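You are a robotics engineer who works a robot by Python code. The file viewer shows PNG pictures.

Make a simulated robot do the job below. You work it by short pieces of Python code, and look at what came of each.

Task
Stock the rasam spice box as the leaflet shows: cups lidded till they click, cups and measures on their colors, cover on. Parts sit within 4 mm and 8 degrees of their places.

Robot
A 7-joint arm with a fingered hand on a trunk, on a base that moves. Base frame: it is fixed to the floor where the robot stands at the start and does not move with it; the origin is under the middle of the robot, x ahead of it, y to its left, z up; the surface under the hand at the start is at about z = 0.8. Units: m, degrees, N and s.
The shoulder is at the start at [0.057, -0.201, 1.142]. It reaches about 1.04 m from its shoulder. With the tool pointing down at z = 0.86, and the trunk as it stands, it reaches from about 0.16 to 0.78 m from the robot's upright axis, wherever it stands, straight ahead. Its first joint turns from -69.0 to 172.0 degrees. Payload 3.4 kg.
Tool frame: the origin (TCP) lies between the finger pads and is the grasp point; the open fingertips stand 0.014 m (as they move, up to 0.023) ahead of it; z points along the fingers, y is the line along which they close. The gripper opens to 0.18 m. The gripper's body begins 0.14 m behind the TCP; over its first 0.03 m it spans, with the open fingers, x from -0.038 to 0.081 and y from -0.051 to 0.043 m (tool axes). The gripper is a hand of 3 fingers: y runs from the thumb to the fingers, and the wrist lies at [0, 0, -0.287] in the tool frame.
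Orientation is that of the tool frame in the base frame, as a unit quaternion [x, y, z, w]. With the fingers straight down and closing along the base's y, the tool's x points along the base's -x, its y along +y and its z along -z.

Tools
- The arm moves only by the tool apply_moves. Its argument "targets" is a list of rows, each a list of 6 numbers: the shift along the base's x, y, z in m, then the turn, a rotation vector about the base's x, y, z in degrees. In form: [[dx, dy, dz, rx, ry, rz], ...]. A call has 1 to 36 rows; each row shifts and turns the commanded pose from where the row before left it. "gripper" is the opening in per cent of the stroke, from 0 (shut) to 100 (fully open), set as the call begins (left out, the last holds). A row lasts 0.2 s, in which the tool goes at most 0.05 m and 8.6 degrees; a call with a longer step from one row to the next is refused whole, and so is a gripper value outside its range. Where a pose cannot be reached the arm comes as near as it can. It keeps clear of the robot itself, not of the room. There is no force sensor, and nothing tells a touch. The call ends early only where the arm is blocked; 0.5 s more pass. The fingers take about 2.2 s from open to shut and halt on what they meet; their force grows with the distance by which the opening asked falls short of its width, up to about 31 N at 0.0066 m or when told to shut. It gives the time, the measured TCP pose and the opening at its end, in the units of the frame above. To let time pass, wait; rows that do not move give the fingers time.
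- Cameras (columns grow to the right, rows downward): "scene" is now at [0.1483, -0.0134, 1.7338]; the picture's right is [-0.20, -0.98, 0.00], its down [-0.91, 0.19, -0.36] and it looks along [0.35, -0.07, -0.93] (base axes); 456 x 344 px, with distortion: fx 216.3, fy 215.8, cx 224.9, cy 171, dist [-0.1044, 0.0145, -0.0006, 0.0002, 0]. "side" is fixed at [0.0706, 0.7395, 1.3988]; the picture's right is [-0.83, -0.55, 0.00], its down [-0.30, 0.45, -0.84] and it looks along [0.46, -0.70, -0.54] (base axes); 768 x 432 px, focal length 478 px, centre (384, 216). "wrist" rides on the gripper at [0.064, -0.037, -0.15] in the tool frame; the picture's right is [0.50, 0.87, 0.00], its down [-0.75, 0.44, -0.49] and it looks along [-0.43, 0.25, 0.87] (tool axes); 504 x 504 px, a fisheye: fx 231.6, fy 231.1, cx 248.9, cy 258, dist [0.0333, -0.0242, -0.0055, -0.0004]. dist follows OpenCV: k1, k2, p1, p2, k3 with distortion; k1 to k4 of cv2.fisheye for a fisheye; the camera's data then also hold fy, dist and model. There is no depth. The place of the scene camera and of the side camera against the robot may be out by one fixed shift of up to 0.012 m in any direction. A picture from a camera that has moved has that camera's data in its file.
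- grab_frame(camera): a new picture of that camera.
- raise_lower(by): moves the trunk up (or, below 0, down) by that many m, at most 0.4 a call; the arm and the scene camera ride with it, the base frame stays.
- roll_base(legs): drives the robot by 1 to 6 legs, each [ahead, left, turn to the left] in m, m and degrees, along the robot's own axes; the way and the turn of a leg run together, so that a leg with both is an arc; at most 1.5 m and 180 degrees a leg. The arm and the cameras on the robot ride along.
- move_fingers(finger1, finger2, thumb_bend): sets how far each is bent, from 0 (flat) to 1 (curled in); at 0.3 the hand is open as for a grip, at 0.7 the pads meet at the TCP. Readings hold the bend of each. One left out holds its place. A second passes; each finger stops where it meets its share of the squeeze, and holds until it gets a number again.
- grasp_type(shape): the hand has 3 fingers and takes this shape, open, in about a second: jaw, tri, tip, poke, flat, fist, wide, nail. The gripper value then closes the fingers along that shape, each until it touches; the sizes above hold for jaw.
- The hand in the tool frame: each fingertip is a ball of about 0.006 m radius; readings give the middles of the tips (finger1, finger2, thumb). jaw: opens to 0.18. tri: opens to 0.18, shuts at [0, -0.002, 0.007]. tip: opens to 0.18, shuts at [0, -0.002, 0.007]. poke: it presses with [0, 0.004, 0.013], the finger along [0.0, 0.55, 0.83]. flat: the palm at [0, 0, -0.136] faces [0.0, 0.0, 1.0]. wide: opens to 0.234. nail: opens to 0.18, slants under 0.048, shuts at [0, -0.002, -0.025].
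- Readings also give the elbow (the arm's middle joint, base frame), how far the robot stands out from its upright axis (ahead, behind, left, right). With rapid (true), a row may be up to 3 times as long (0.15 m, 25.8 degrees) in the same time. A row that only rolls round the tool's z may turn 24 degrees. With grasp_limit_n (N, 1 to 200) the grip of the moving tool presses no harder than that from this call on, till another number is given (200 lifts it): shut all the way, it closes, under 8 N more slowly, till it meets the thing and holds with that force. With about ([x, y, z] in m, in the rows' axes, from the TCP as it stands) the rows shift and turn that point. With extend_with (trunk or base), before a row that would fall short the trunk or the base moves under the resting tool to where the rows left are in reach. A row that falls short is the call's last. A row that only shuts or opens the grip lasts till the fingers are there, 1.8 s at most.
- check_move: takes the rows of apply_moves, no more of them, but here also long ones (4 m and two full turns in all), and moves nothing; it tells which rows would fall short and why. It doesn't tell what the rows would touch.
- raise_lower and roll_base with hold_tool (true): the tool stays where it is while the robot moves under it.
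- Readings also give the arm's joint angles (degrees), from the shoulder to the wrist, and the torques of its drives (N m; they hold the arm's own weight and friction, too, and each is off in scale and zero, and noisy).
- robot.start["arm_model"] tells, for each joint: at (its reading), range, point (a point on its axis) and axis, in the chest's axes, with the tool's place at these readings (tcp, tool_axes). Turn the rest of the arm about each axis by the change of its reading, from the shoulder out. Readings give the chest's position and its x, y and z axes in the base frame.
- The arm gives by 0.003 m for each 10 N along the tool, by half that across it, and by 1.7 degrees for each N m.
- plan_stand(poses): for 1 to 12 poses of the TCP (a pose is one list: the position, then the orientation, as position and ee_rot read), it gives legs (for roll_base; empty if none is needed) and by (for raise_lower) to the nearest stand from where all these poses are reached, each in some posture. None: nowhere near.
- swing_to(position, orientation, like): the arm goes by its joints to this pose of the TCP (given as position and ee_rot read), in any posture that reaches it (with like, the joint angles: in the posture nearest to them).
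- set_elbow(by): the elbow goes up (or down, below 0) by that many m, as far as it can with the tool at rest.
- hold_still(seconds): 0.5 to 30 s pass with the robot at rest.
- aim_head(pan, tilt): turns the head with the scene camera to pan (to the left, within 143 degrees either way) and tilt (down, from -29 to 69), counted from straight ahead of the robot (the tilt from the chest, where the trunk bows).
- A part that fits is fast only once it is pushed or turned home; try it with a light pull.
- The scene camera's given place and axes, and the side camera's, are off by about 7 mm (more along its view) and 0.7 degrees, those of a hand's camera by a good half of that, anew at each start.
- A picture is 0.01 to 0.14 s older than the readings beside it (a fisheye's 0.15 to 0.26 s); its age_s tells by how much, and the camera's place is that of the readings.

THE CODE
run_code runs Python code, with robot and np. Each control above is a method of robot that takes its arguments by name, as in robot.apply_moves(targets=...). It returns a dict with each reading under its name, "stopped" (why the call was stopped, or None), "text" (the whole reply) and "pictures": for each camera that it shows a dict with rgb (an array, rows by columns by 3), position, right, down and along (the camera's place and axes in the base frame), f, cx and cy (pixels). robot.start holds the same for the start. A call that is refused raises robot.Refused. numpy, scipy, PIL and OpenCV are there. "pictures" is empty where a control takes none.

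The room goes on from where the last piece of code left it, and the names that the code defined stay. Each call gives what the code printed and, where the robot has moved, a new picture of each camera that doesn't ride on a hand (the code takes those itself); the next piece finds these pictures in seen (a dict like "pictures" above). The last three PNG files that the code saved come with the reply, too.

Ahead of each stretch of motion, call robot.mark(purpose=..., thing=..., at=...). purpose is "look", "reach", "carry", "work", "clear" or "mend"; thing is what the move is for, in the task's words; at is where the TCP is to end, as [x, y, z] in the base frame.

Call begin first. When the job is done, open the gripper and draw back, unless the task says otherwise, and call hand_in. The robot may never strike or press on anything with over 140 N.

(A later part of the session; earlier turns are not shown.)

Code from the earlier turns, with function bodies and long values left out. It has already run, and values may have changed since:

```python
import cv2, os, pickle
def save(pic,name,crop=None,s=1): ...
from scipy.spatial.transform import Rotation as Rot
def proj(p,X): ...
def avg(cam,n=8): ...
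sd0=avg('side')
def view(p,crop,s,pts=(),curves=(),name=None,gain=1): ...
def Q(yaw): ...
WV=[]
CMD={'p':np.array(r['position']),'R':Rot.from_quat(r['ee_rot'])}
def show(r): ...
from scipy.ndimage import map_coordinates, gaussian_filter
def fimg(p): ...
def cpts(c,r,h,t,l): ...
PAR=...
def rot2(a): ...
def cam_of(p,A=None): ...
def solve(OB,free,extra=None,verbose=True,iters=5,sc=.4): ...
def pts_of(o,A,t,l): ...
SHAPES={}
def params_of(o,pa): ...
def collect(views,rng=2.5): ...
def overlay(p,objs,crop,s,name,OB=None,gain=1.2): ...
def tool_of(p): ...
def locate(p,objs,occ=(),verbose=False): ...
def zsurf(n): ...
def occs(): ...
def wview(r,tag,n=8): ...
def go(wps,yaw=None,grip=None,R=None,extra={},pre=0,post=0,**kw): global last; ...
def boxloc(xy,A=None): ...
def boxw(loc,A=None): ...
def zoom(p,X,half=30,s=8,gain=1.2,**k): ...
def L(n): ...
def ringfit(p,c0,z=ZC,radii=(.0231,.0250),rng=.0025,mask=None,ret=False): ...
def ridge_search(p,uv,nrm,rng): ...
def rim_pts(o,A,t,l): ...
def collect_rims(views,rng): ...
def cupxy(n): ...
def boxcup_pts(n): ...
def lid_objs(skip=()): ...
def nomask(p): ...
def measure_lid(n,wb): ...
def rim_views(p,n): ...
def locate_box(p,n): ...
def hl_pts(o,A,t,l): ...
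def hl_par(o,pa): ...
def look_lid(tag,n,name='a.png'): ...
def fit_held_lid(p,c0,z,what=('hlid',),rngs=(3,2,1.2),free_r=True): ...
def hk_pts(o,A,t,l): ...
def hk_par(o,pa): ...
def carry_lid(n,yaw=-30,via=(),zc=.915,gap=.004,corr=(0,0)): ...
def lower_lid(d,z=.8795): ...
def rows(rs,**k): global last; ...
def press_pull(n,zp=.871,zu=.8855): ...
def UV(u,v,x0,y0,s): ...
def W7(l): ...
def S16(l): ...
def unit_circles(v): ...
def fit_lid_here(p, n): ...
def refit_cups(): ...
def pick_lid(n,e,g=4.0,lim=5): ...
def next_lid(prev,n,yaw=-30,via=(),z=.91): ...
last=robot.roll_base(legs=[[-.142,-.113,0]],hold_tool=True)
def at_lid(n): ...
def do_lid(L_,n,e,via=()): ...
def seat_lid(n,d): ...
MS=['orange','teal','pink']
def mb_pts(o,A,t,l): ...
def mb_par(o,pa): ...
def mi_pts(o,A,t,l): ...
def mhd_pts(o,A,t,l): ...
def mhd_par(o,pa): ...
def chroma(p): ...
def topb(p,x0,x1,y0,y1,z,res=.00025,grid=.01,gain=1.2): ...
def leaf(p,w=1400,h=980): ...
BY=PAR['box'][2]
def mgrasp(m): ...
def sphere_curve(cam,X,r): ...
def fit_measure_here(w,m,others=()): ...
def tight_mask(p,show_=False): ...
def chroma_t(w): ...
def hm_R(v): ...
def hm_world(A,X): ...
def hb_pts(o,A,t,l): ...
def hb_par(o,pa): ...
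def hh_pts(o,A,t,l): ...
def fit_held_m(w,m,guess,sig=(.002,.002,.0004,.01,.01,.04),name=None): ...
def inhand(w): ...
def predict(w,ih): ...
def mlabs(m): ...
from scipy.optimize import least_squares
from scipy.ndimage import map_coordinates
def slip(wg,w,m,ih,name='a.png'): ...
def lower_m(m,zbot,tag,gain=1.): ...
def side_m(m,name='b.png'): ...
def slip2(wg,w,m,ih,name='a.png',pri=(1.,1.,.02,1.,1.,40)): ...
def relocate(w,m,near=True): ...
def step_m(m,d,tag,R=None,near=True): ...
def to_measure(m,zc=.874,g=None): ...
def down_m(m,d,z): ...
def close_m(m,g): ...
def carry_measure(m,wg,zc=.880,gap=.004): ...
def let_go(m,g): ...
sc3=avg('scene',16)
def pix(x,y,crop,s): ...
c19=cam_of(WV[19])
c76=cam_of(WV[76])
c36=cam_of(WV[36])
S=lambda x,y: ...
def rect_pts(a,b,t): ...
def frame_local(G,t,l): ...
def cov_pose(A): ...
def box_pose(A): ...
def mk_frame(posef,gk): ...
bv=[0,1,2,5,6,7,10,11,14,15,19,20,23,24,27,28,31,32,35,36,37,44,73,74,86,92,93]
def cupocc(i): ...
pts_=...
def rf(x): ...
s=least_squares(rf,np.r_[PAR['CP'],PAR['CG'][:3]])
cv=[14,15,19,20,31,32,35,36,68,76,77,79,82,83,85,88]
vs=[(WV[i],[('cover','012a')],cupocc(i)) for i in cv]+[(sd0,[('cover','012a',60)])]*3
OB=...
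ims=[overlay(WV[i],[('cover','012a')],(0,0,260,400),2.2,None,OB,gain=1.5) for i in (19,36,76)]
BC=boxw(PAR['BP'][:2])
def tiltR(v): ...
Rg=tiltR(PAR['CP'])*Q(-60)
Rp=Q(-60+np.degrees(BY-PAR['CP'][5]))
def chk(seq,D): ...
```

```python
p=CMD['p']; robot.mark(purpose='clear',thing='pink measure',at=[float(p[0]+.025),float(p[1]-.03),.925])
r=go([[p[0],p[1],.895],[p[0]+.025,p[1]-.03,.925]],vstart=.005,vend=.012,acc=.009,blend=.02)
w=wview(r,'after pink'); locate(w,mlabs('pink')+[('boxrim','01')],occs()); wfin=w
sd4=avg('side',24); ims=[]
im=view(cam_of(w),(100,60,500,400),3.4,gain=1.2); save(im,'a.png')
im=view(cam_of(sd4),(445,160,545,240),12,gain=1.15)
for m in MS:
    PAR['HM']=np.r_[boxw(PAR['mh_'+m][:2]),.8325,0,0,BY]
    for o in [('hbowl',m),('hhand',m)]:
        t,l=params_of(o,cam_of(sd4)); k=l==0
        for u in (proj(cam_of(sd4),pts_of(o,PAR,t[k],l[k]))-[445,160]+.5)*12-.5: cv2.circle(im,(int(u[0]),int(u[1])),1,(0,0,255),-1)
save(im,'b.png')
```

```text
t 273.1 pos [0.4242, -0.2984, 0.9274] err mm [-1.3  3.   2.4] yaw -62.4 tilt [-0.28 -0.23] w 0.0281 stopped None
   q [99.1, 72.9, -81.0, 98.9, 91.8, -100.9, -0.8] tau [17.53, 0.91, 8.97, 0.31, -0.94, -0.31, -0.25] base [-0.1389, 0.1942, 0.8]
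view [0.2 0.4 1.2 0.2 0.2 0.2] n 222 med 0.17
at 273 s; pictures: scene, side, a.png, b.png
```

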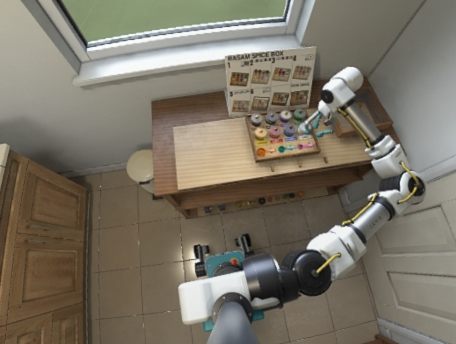

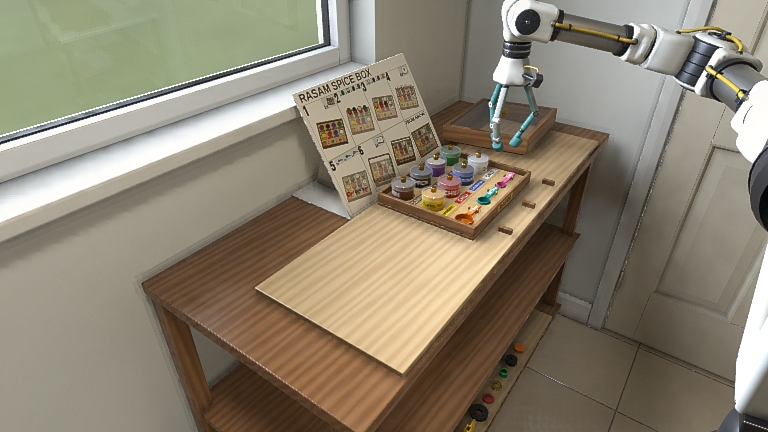

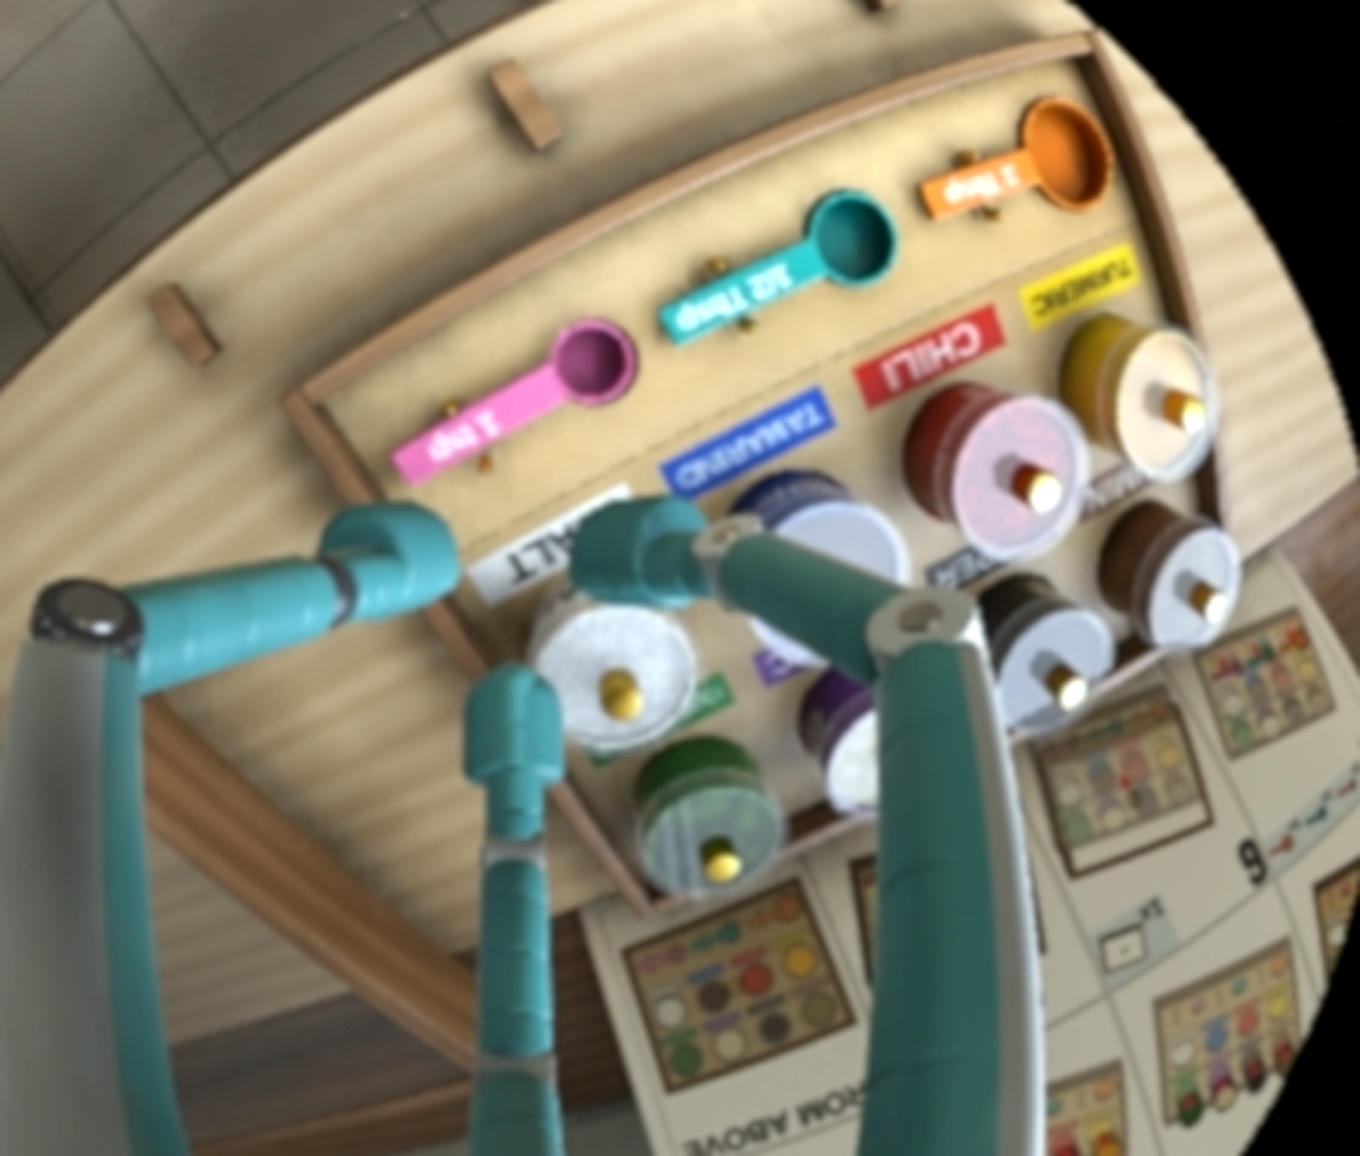

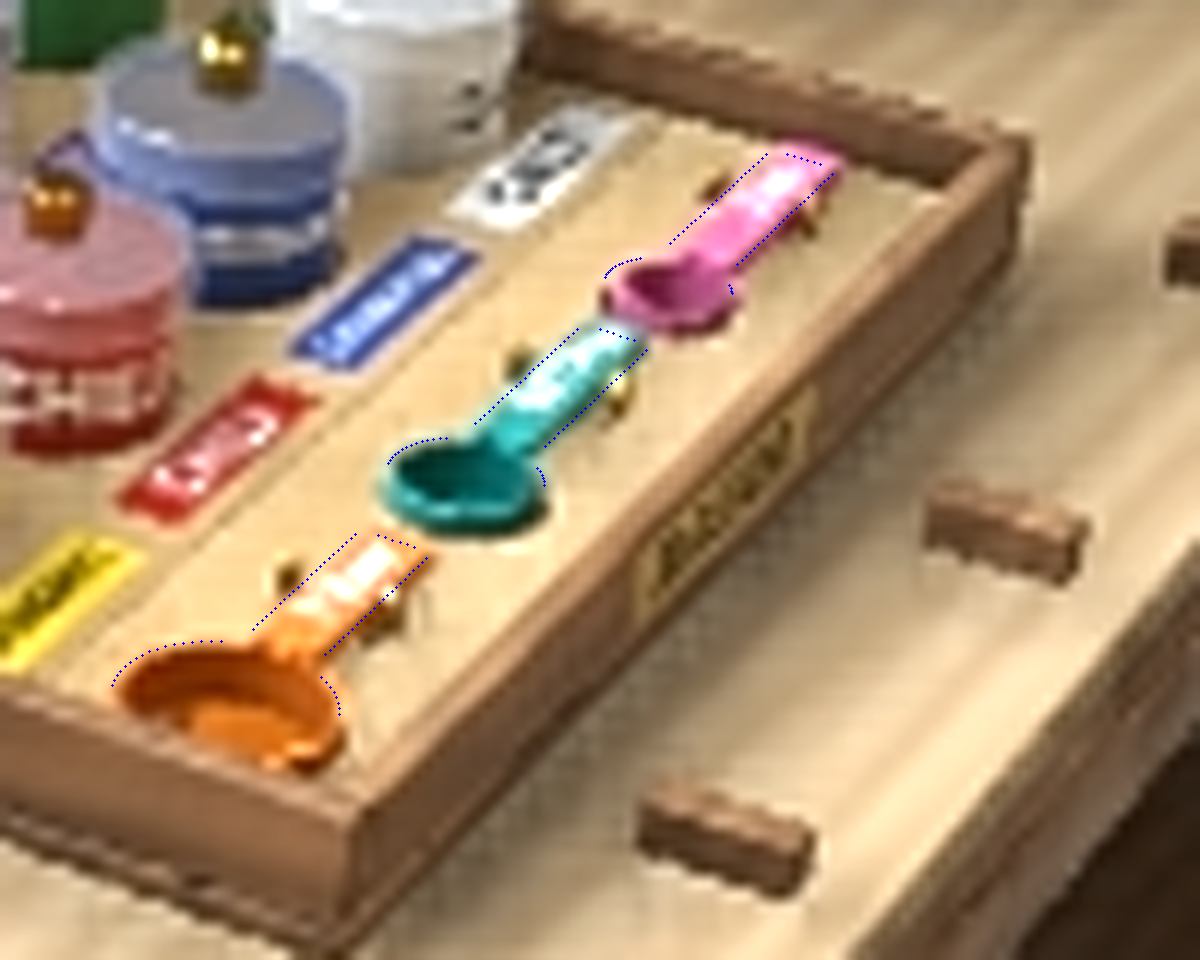

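```python
def hb_top(o,pa):
    t=np.linspace(0,2*np.pi,48,endpoint=False); k=np.abs((t+np.pi/2+np.pi)%(2*np.pi)-np.pi)>np.arcsin(.009/PAR['mr_'+o[1]][0])
    v=PAR['HM']; d=pa['position'][:2]-v[:2]; k&=np.cos(t-np.arctan2(d[1],d[0]))<.0; return t[k],0*t[k]
SHAPES['hbtop']=(hb_pts,hb_top)
extra_views={'teal':['hover orange','at orange','pink over hole'],'orange':['hover pink','at pink','pink over hole'],'pink':[]}
byt={p['tag'].split('#')[0]:p for p in WV}
for m in MS:
    PAR['HM']=np.r_[boxw(PAR['mh_'+m][:2]),.8325,0,0,BY]; g=PAR['HM'].copy(); ob=[('hbtop',m),('hhand',m)]
    vs=[(chroma_t(q),ob) for q in [wfin]+[byt[t] for t in extra_views[m]]]+[(chroma(sd4),ob)]
    for rng in (2,1.5,1.):
        OB=collect(vs,rng); solve(OB,['HM'],verbose=False,iters=3,extra=lambda A:(A['HM']-g)/[.002,.002,.005,.1,.05,.1])
    v=PAR['HM']; print(m,'off',np.round((boxloc(v[:2])-PAR['mh_'+m][:2])*1000,1),'rim z %.1f'%(v[2]*1000),'angles',np.round(np.degrees(v[3:]-[0,0,BY]),1))
order=['cumin','pepper','garlic','green','turmeric','chili','tamarind','salt']
th=np.linspace(0,2*np.pi,60)
cur=[np.c_[cupxy(n)+.0273*np.c_[np.cos(th),np.sin(th)],np.full(60,.865)] for n in order]
view(cam_of(sd4),(380,135,500,220),11,curves=cur,name='a.png',gain=1.2)
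view(cam_of(wfin),(230,130,480,340),5,curves=cur,name='b.png',gain=1.1)
```

```text
orange off [ 0.5 -0.3] rim z 831.0 angles [ 0.8  3.1 -1.5]
teal off [ 1.5 -0.1] rim z 833.4 angles [-0.7  6.2 -1.8]
pink off [-0.5 -0.7] rim z 832.7 angles [-2.4  7.4 -1.3]
at 273 s; pictures: a.png, b.png
```

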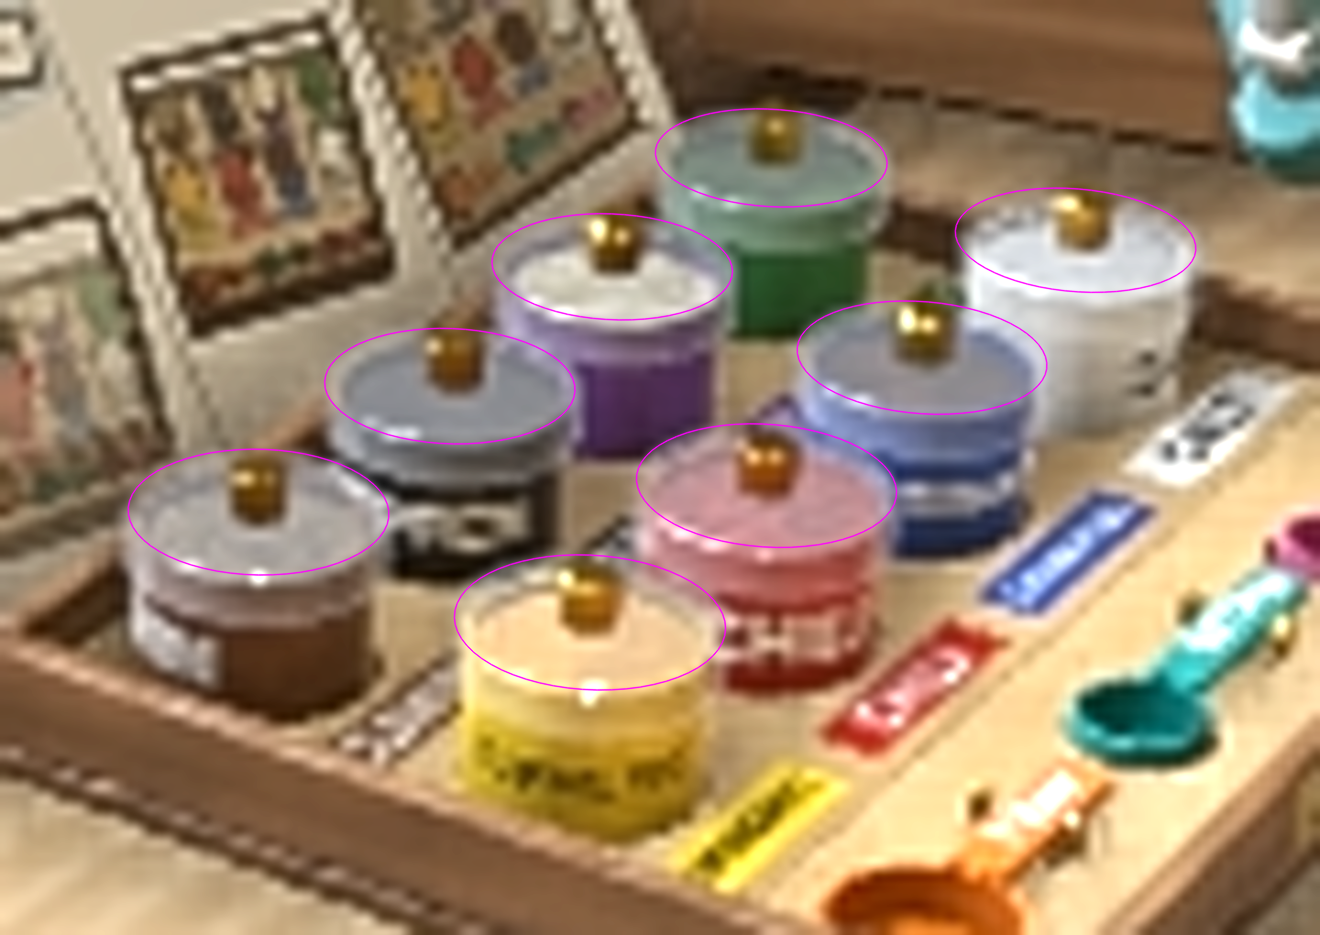

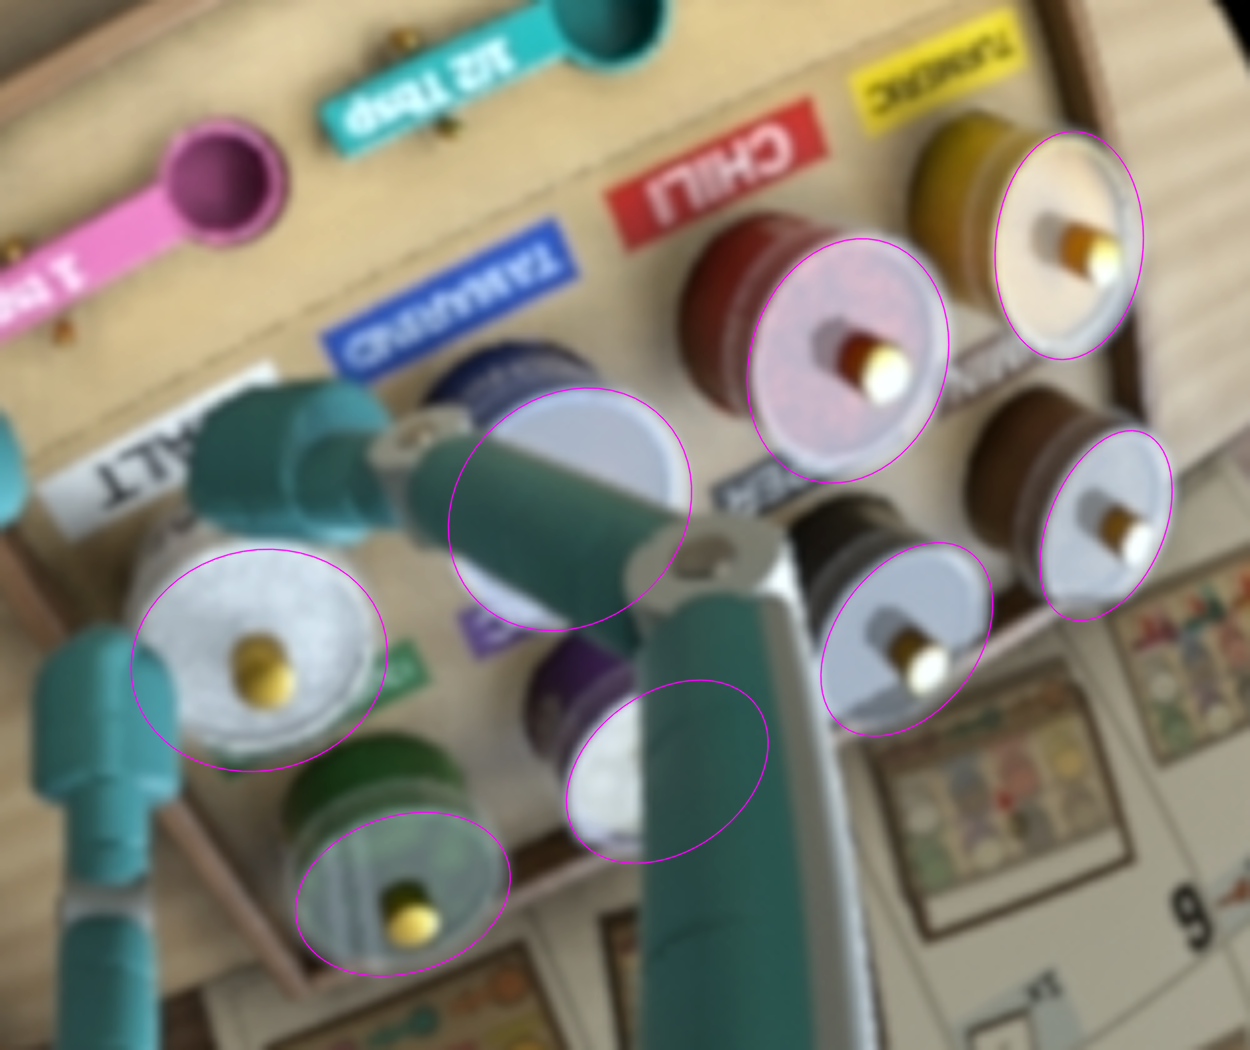

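```python
def hin_pts(o,A,t,l): return hm_world(A,cpts(np.zeros(3),A['rin_m'][0],0,t,0*t))
SHAPES['hbin']=(hin_pts,lambda o,pa:(np.linspace(0,2*np.pi,48,endpoint=False),np.zeros(48)))
rowsim=[]
for m in MS:
    PAR['HM']=np.r_[boxw(PAR['mh_'+m][:2]),.8325,0,0,BY]; g=PAR['HM'].copy(); PAR['rin_m']=np.array([PAR['mr_'+m][0]-.0027])
    qs=[wfin]+[byt[t] for t in extra_views[m]]
    def lum(q):
        q=dict(q); f=fimg(q).max(2); q['fl']=np.ascontiguousarray(np.repeat(f[...,None],3,2)); 
        if 'tips' in q: q['mask2']=tight_mask(q)[0]
        return q
    vs=[(lum(q),[('hbin',m)]) for q in qs+[sd4]]
    for rng in (1.2,1.,.8):
        OB=collect(vs,rng); solve(OB,['HM','rin_m'],verbose=False,iters=3,extra=lambda A:(A['HM']-g)/[.002,.002,.005,.2,.2,.001])
    v=PAR['HM']; print(m,'off',np.round((boxloc(v[:2])-PAR['mh_'+m][:2])*1000,1),'rim z %.1f'%(v[2]*1000),'pitch, roll',np.round(np.degrees(v[3:5]),1),PAR['rin_m'])
    ims=[]
    for q,h in ((vs[0][0],22),(vs[-1][0],13)):
        u=np.round(proj(cam_of(q),v[:3])).astype(int); ims.append(cv2.resize(overlay(q,[('hbin',m)],(u[0]-h,u[1]-h,u[0]+h,u[1]+h),440//(2*h),None,OB),(440,440)))
    rowsim.append(np.vstack(ims))
save(np.hstack(rowsim),'a.png')
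```

```text
orange off [ 0.2 -0.7] rim z 831.9 pitch, roll [-1.1  0. ] [0.01831099]
teal off [ 0.5 -0.4] rim z 833.0 pitch, roll [1.3 1.4] [0.01277791]
pink off [-1.5 -1.2] rim z 832.4 pitch, roll [ 2.6 -5.9] [0.01013482]
at 273 s; pictures: a.png
```

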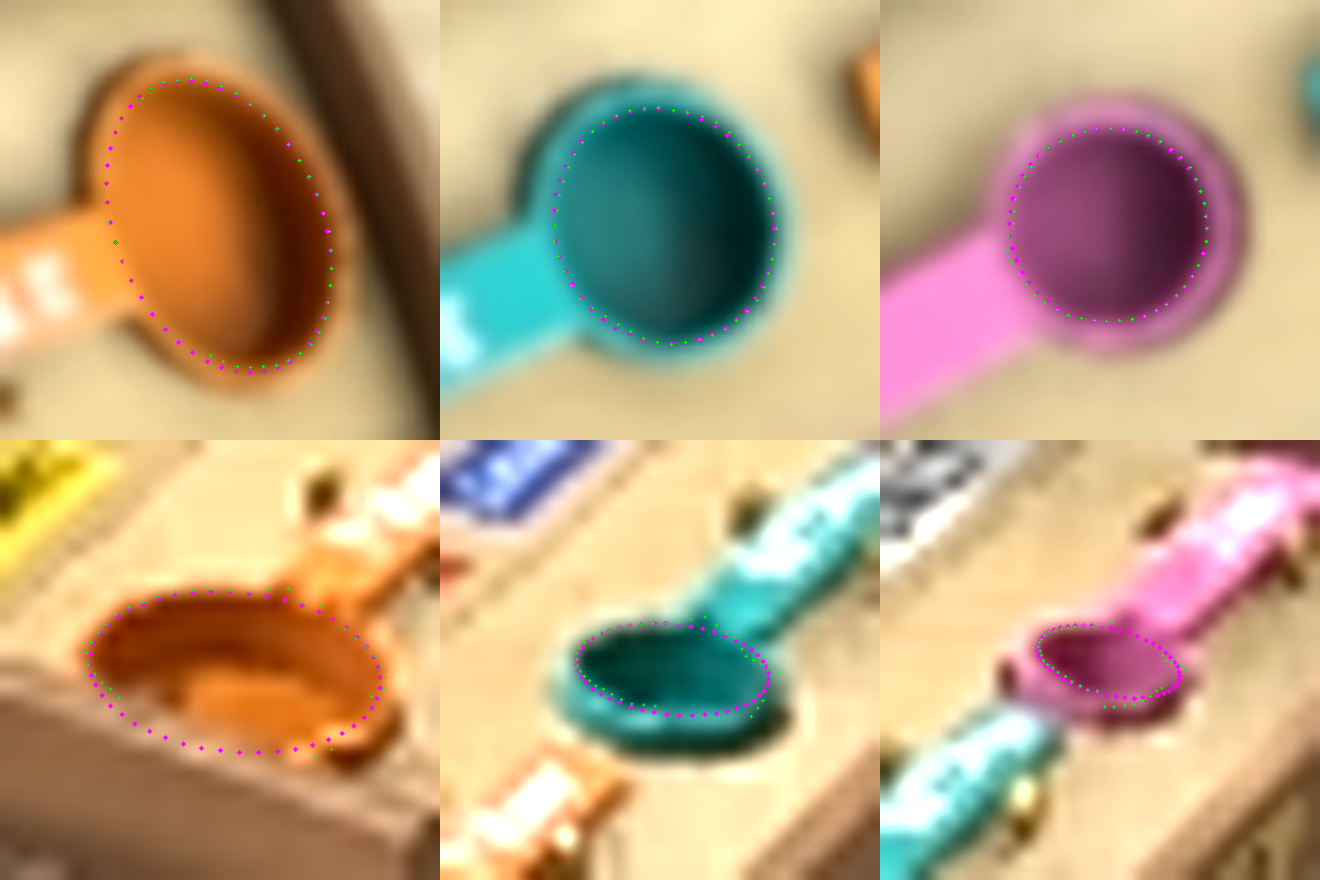

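```python
wl2=WV[-2]; print(wl2['tag']); q=dict(wl2); q['mask2']=tight_mask(wl2)[0]; locate(q,mlabs('pink')+[('boxrim','01')],occs())
def sweep(pa,pb,m,y0,y1,hw=.0085,x0=None):
    c=PAR['mh_'+m]; G=np.array([[c[0]+x,c[1]+y] for x in np.arange(-hw,hw+1e-6,.0004) for y in np.arange(y0,y1,.0004)]); W=np.array([boxw(g) for g in G])
    smp=lambda p,z:np.stack([map_coordinates(gaussian_filter(fimg(p)[...,k],.5),proj(cam_of(p),np.c_[W,np.full(len(W),z)]).T[::-1],order=3) for k in range(3)],-1)
    zs=np.arange(.826,.846,.0005); sc=[]
    for z in zs:
        a,b=smp(pa,z),smp(pb,z); a-=a.mean(0); b-=b.mean(0); sc.append((a*b).sum()/np.sqrt((a*a).sum()*(b*b).sum()))
    k=int(np.argmax(sc)); return round(zs[k]*1000,1),round(sc[k],3)
print('pink end ',sweep(wl2,wfin,'pink',-.071,-.052)); print('pink text',sweep(wl2,wfin,'pink',-.060,-.033,.004)); 
for t in ('pink over hole','pink in'):
    print(t,'teal end ',sweep(byt[t],wfin,'teal',-.064,-.050),'teal text',sweep(byt[t],wfin,'teal',-.060,-.028,.004))
print('teal text, let go',sweep(wl2,wfin,'teal',-.060,-.028,.004))
print('side: pink',sweep(sd4,wfin,'pink',-.066,-.02),'teal',sweep(sd4,wfin,'teal',-.066,-.02),'orange',sweep(sd4,wfin,'orange',-.066,-.025))
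save(np.vstack([topb(p,-.150,-.100,-.150,.05,.834,res=.00014,gain=1.2) for p in (wl2,wfin,sd4)]),'a.png')
```

```text
pink let go#113
view [ 0.4  0.4  0.6  0.2 -0.3  0.4] n 137 med 0.21
pink end  (np.float64(846.0), np.float32(0.805))
pink text (np.float64(845.0), np.float32(0.748))
pink over hole teal end  (np.float64(835.5), np.float32(0.979)) teal text (np.float64(836.0), np.float32(0.968))
pink in teal end  (np.float64(833.5), np.float32(0.956)) teal text (np.float64(834.5), np.float32(0.965))
teal text, let go (np.float64(835.0), np.float32(0.928))
side: pink (np.float64(835.0), np.float32(0.844)) teal (np.float64(835.5), np.float32(0.828)) orange (np.float64(835.0), np.float32(0.737))
at 273 s; pictures: a.png
```

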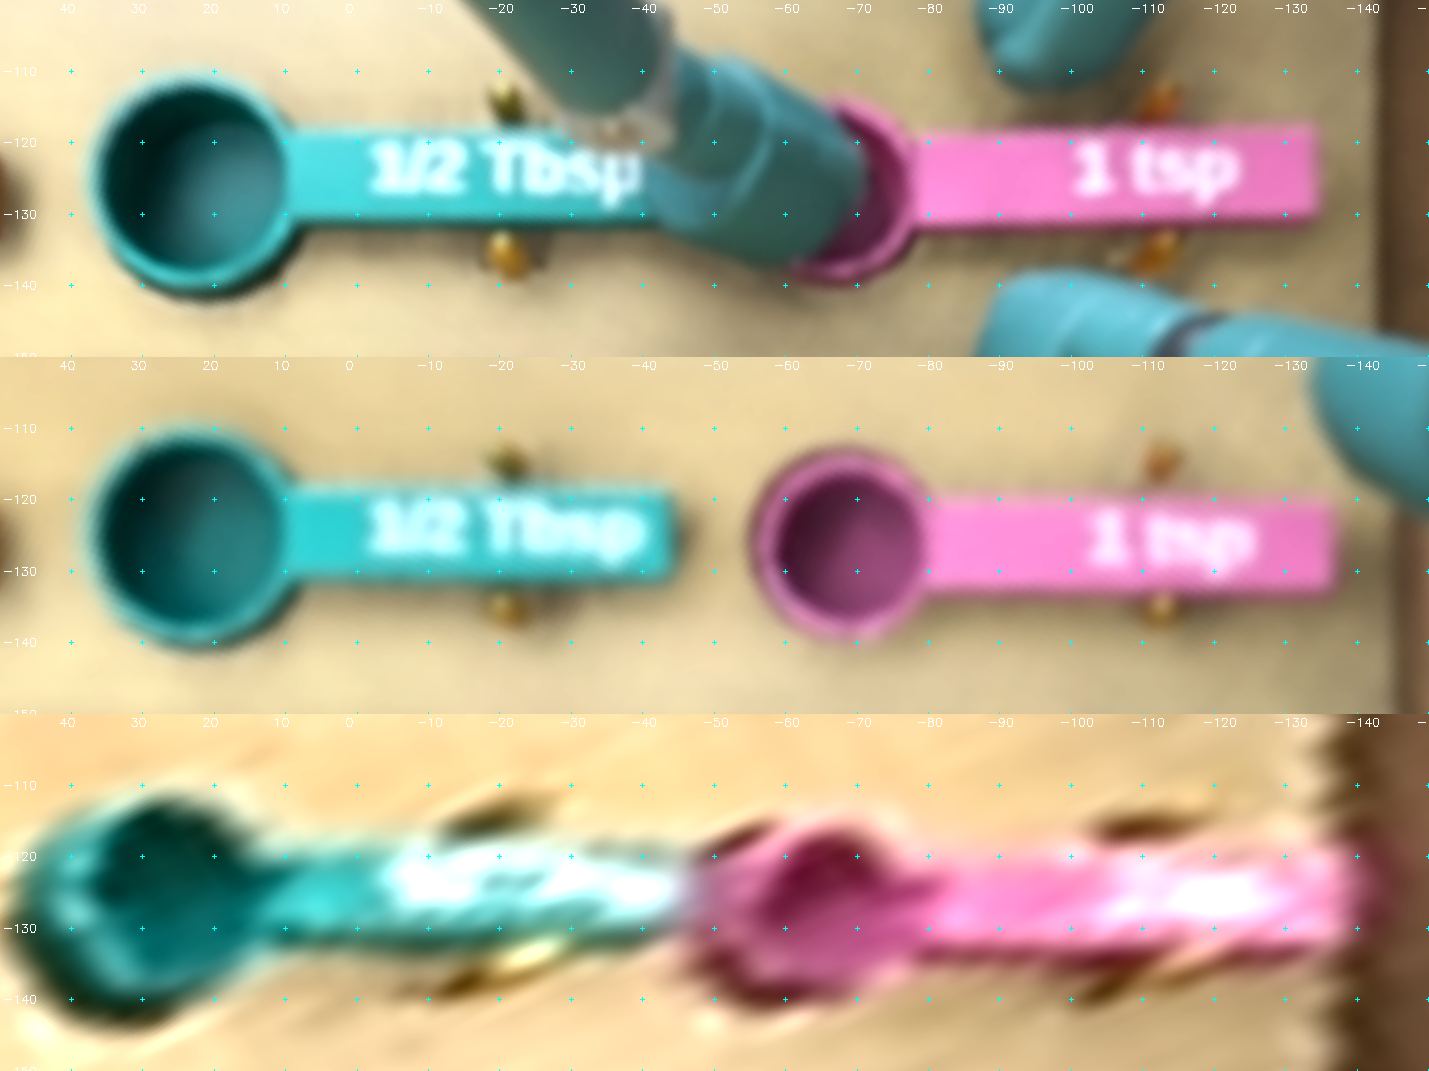

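```python
robot.mark(purpose='reach',thing='cover',at=[.543,-.609,.877])
p0=np.array(last['position']); b0=np.array(last['robot x, y, heading'])
last=robot.roll_base(legs=[[.062,-.206,0]]); print(last['text'][:600]); b1=np.array(last['robot x, y, heading'])
dh=np.radians(b1[2]-b0[2]); CMD['p']=np.r_[b1[:2]+rot2(dh)@(CMD['p'][:2]-b0[:2]),CMD['p'][2]]; CMD['R']=Rot.from_euler('z',dh)*CMD['R']; show(last); print(CMD['p'])
w=wview(last,'stand C'); overlay(w,[('cover','012a'),('boxrim','01')]+mlabs('pink'),(0,0,504,504),2.6,'a.png',gain=1.3)
```

```text
t: 275.4
position: [0.4864, -0.5128, 0.9266]
ee_rot: [0.519, 0.855, -0.003, 0.0]
grip_width: 0.0282
shape: jaw
bend: [0.64, 0.64, 0.64]
fingertips: [[0.0175, 0.0103, 0.0068], [-0.0166, 0.0101, 0.0076], [-0.0006, -0.0203, 0.0067]]
joint angles: [99.1, 72.9, -81.0, 98.9, 91.8, -100.9, -0.8]
joint torques: [16.99, 1.22, 8.91, 0.85, -0.79, -0.17, -0.27]
elbow: [0.1249, -0.5723, 1.1516]
trunk travel left (down, up): [-0.249, 0.293]
robot x, y, heading: [-0.0783, -0.0127, 0.5]
stands out: [0.623, 0.289, 0.264, 0.638]
chest position: [-0.037, -0.0226, 1.1438]
chest axes: [[0.9918, 0.0097, -0.1274], [
t 275.4 pos [0.4864, -0.5128, 0.9266] err mm [ 3.  -1.6  1.6] yaw -62.5 tilt [-0.18 -0.29] w 0.0282 stopped None
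   q [99.1, 72.9, -81.0, 98.9, 91.8, -100.9, -0.8] tau [16.99, 1.22, 8.91, 0.85, -0.79, -0.17, -0.27] base [-0.0783, -0.0127, 0.5]
[ 0.4834498  -0.51124906  0.925     ]
at 275 s; pictures: scene, side, a.png
```

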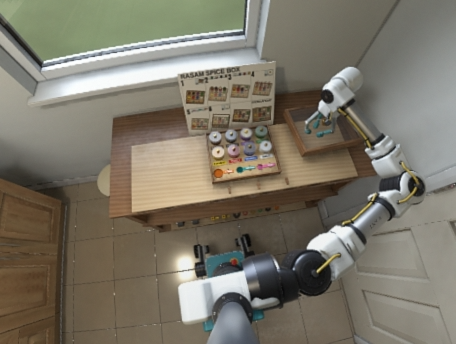

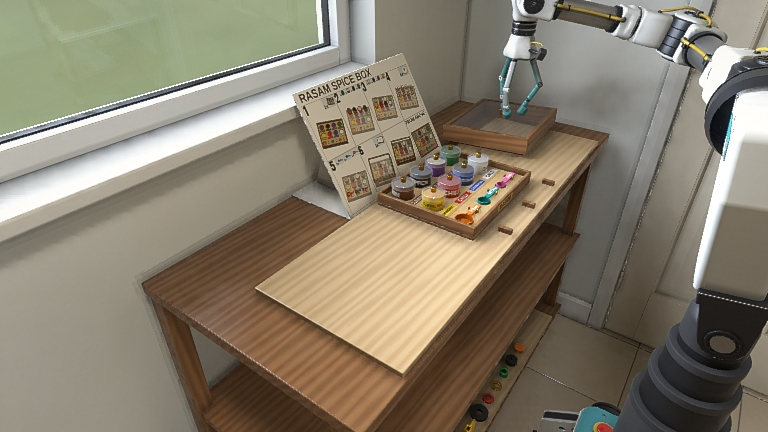

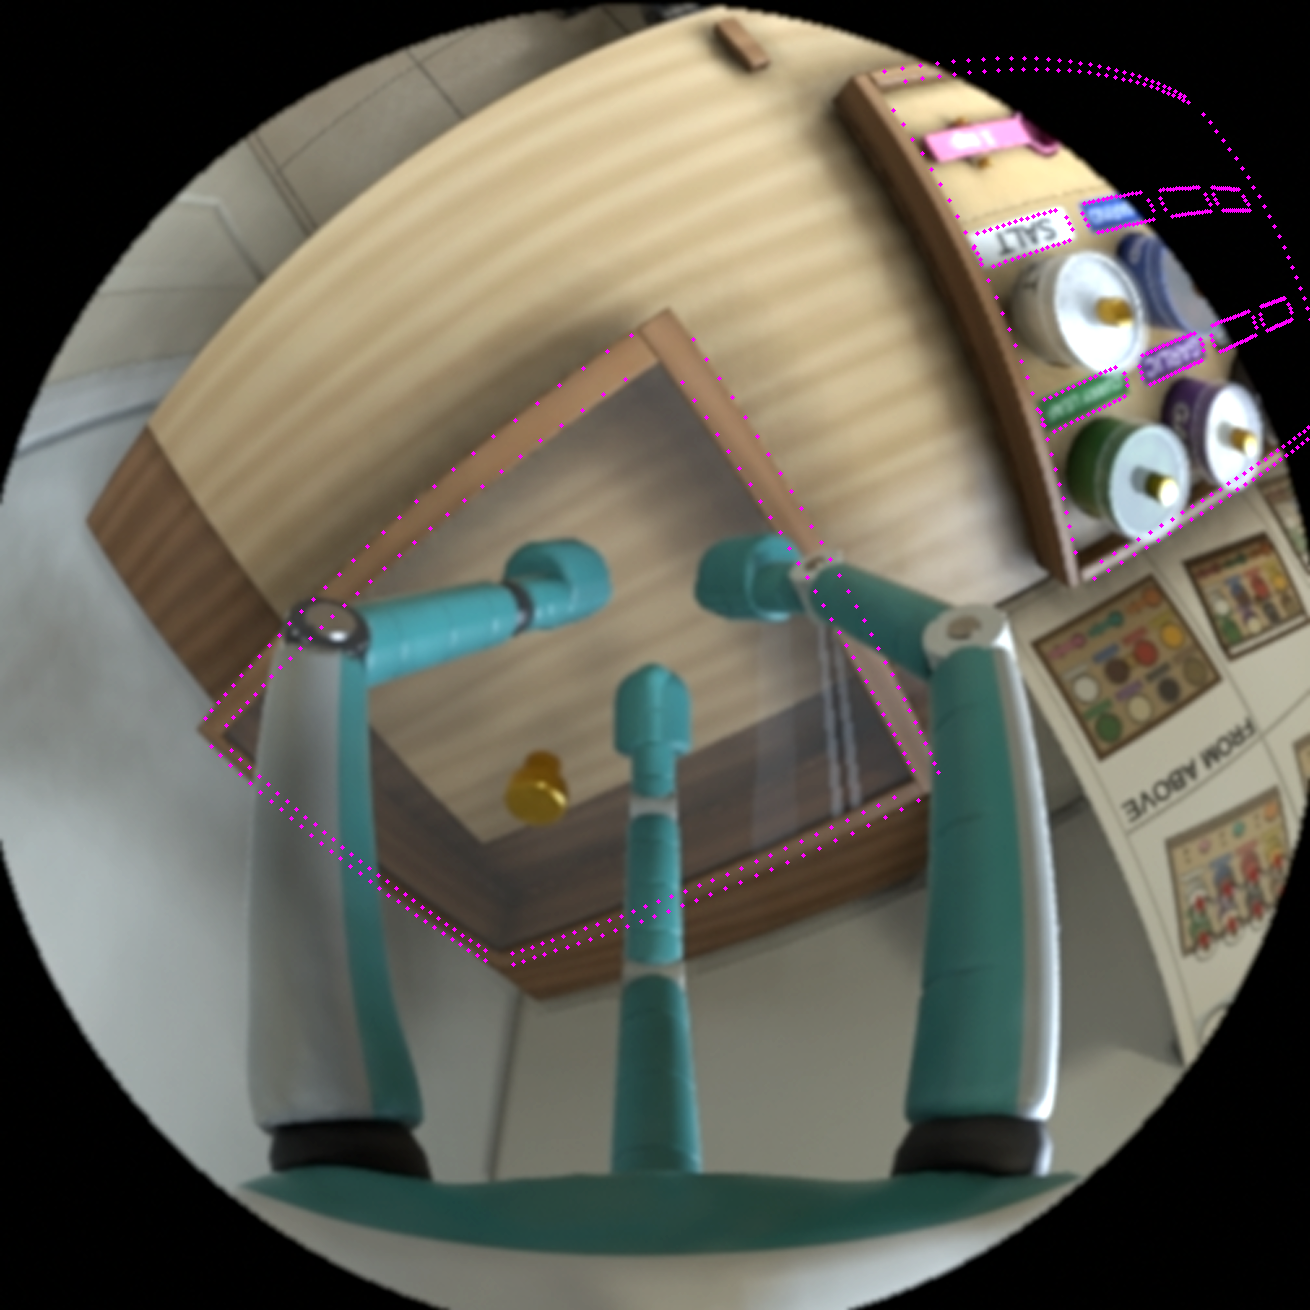

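```python
wC=w; wC['mask2']=tight_mask(wC)[0]
locate(wC,mlabs('pink')+[('boxrim','01')],occs())
print('before',tool_of(wfin)[0],wfin['tp'],wfin['rp'],'now',tool_of(wC)[0],wC['tp'],wC['rp'])
PAR['KN']=np.array([.013,.026,.007,.0075])  # head r, top height, head thickness, stem r
def kn_pts(o,A,t,l):
    c,R=cov_pose(A); r,h,th,rs=A['KN']; rr=np.where(l==2,rs,r); z=np.choose(l.astype(int),[h+0*t,h-th+0*t,0*t+A['kz'][0]])
    return c+np.c_[A['kxy'][0]+rr*np.cos(t),A['kxy'][1]+rr*np.sin(t),z]@R.T
PAR['kz']=np.array([0.]); PAR['kxy']=np.zeros(2)
def kn_par(o,pa):
    c,R=cov_pose(PAR); d=R.T@(pa['position']-c); a=np.arctan2(d[1],d[0]); t=np.linspace(0,2*np.pi,40,endpoint=False); dt=np.abs((t-a+np.pi)%(2*np.pi)-np.pi)
    k0=dt>1.65; k1=(dt<1.45)&(dt>.75); k2=(dt<1.2)&(len(o)>2)
    return np.r_[t[k0],t[k1],t[k2]],np.r_[np.zeros(k0.sum()),np.ones(k1.sum()),2*np.ones(k2.sum())]
SHAPES['cknob']=(kn_pts,kn_par)
def cov_par2(o,pa):
    t,l=SHAPES['cover'][1](o,pa); return t,l
vs=[(WV[i],[('cover','012a')],cupocc(i)) for i in cv]+[(wC,[('cover','01a',50)])]*4+[(wfin,[('cover','012a')])]+[(sd0,[('cover','02a',50)])]*2
for rng in (2.5,1.5,1.2):
    OB=collect(vs,rng); solve(OB,['CP','CG','v'+wC['tag']],verbose=rng==1.2)
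print(np.degrees(PAR['CP'][3:]))
OBk=None
for rng in (2.5,1.5,1.):
    OBk=collect([(wC,[('cknob','',1)]),(WV[76],[('cknob','',1)]),(sd0,[('cknob','',1)])],rng); solve(OBk,['KN','kxy'],verbose=rng==1.,extra=lambda A:np.r_[A['kxy']/.001,(A['KN']-[.013,.026,.007,.0075])/.003])
overlay(wC,[('cover','01a'),('cknob','',1)],(60,100,400,400),4,'a.png',OB+OBk,gain=1.4)
save(np.hstack([overlay(wC,[('cknob','',1)],(183,278,233,328),12,None,OBk,gain=1.5),view(cam_of(wC),(183,278,233,328),12,gain=1.5),overlay(sd0,[('cknob','',1)],(490,100,515,125),24,None,OBk,gain=1.3)]),'b.png')
```

```text
view [ 0.6  0.3 -0.   0.5 -0.5 -0.3] n 108 med 0.24
before [ 0.42406339 -0.29971986  0.92454008] [ 0.42312792 -0.29936884  0.92532309] [ 0.4242 -0.2984  0.9274] now [ 0.48596508 -0.51202291  0.92507922] [ 0.48532242 -0.51244439  0.92486206] [ 0.4864 -0.5128  0.9266]
CP [ 543.3 -606.   860.9   34.4   47.    42.3] +- [0.1 0.3 0.2 0.7 0.9 0.7]
CG [124.7 154.1  43.9  12.7] +- [0.1 0.2 0.1 0.1]
median |res| 0.233
[1.96911017 2.69410525 2.42321045]
KN [12.5 24.9  4.2  8.9] +- [0.4 0.8 1.3 0.5]
kxy [-1.1 -0.2] +- [0.4 0.5]
median |res| 0.300
at 275 s; pictures: a.png, b.png
```

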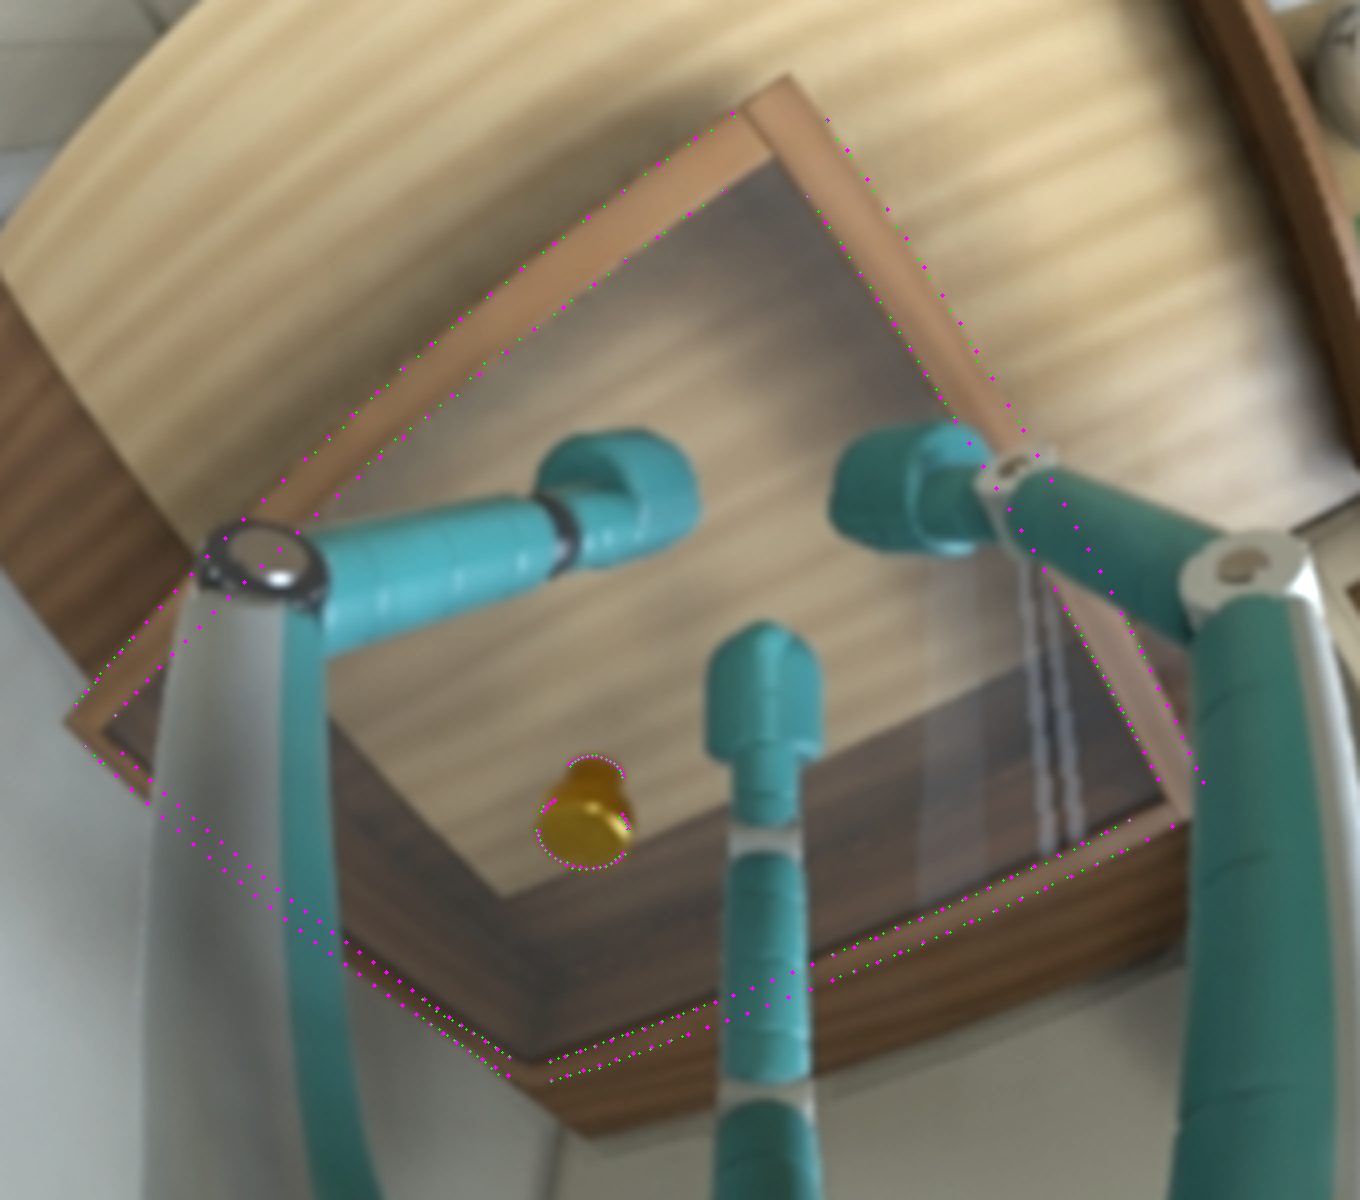

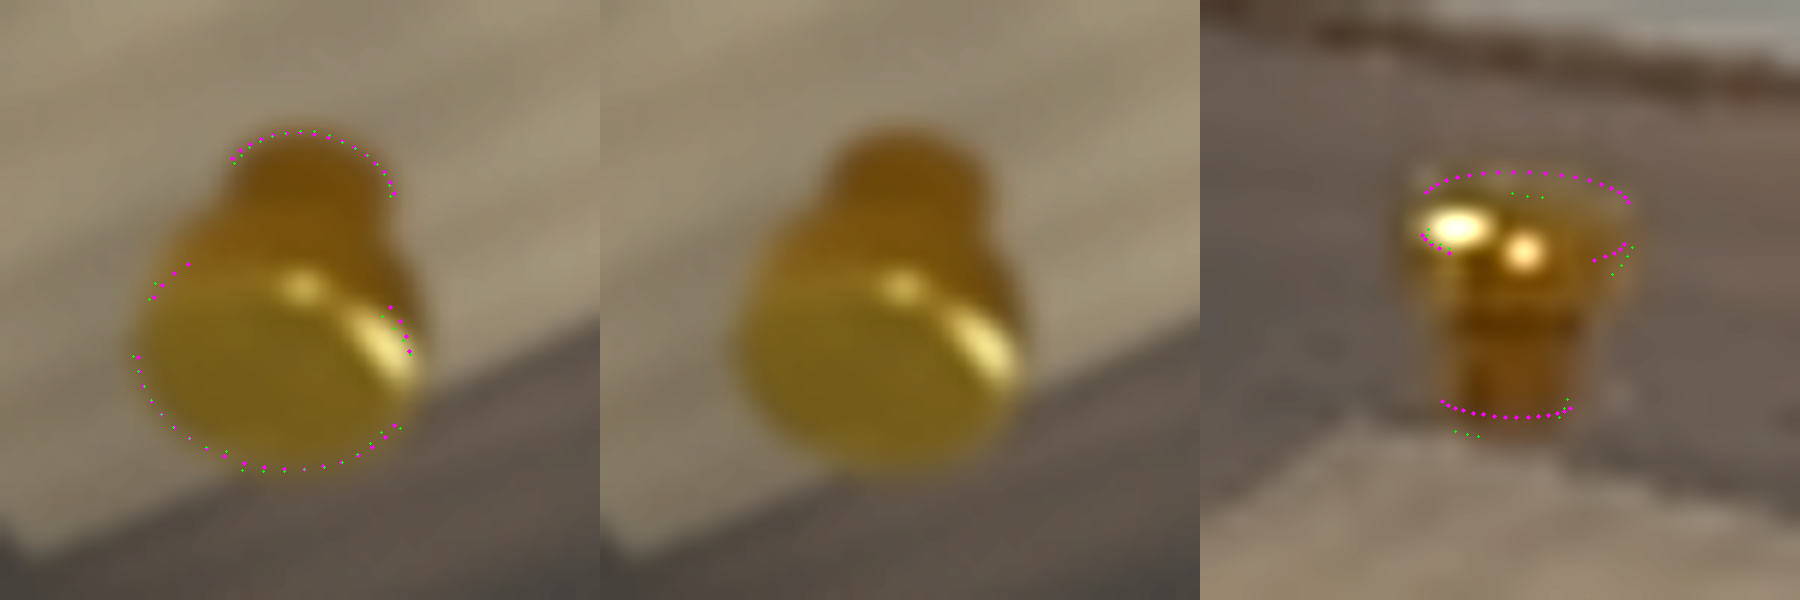

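```python
CMD['p']=np.array([.4875,-.5143,.925]); CMD['R']=Q(-62.15); PAR['KN']=np.array([.013,.025,.008,.008]); PAR['kxy']=np.zeros(2)
c,Rc=cov_pose(PAR); nz=Rc[:,2]; Rg=tiltR(PAR['CP'])*Q(-62.15); print(nz,Rg.as_matrix()[:,2])
G=c+nz*.015
robot.mark(purpose='reach',thing='cover',at=[float(x) for x in G])
r=go([c+nz*.062,c+nz*.0185],R=Rg,grip=21,vstart=.008,vend=.003,acc=.008,blend=.022,rot_span=(0,.7),post=1)
wa=wview(r,'at cover'); wa['mask2']=tight_mask(wa)[0]
locate(wa,[('cover','01a',50),('boxrim','01')]+mlabs('pink'),occs()); P,R=tool_of(wa); print('tool in cover frame',np.round(Rc.T@(P-c)*1000,1),'axis',np.round(np.degrees(Rc.T@R[:,2]),2),'true-cmd',np.round((P-CMD['p'])*1000,1),r['fingertips'])
overlay(wa,[('cover','01a'),('cknob','',1)],(0,0,504,504),2.6,'a.png',gain=1.4); view(cam_of(wa),(200,200,300,300),9,name='b.png',gain=1.5); save(zoom(avg('side'),G,24,18),'c.png')
```

```text
[ 0.0483867  -0.0323438   0.99830487] [-0.0483867   0.0323438  -0.99830487]
t 278.2 pos [0.5424, -0.6045, 0.8798] err mm [-1.8  2.1  0.5] yaw -62.6 tilt [-2.8   1.57] w 0.0378 stopped None
   q [96.5, 62.4, -83.2, 67.4, 88.8, -98.2, -21.9] tau [21.74, 1.09, 8.06, 1.46, -0.78, -0.55, -0.26] base [-0.0782, -0.0122, 0.5]
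view [ 1.3 -1.  -0.2 -2.2 -0.2 -1.3] n 283 med 0.27
tool in cover frame [-1.9  2.4 18.7] axis [ -0.24  -0.18 -57.29] true-cmd [-2.   2.3  0.4] [[0.0219, 0.0129, 0.0068], [-0.0211, 0.0125, 0.0075], [0.0004, -0.0254, 0.0071]]
at 278 s; pictures: scene, side, a.png, b.png, c.png
```

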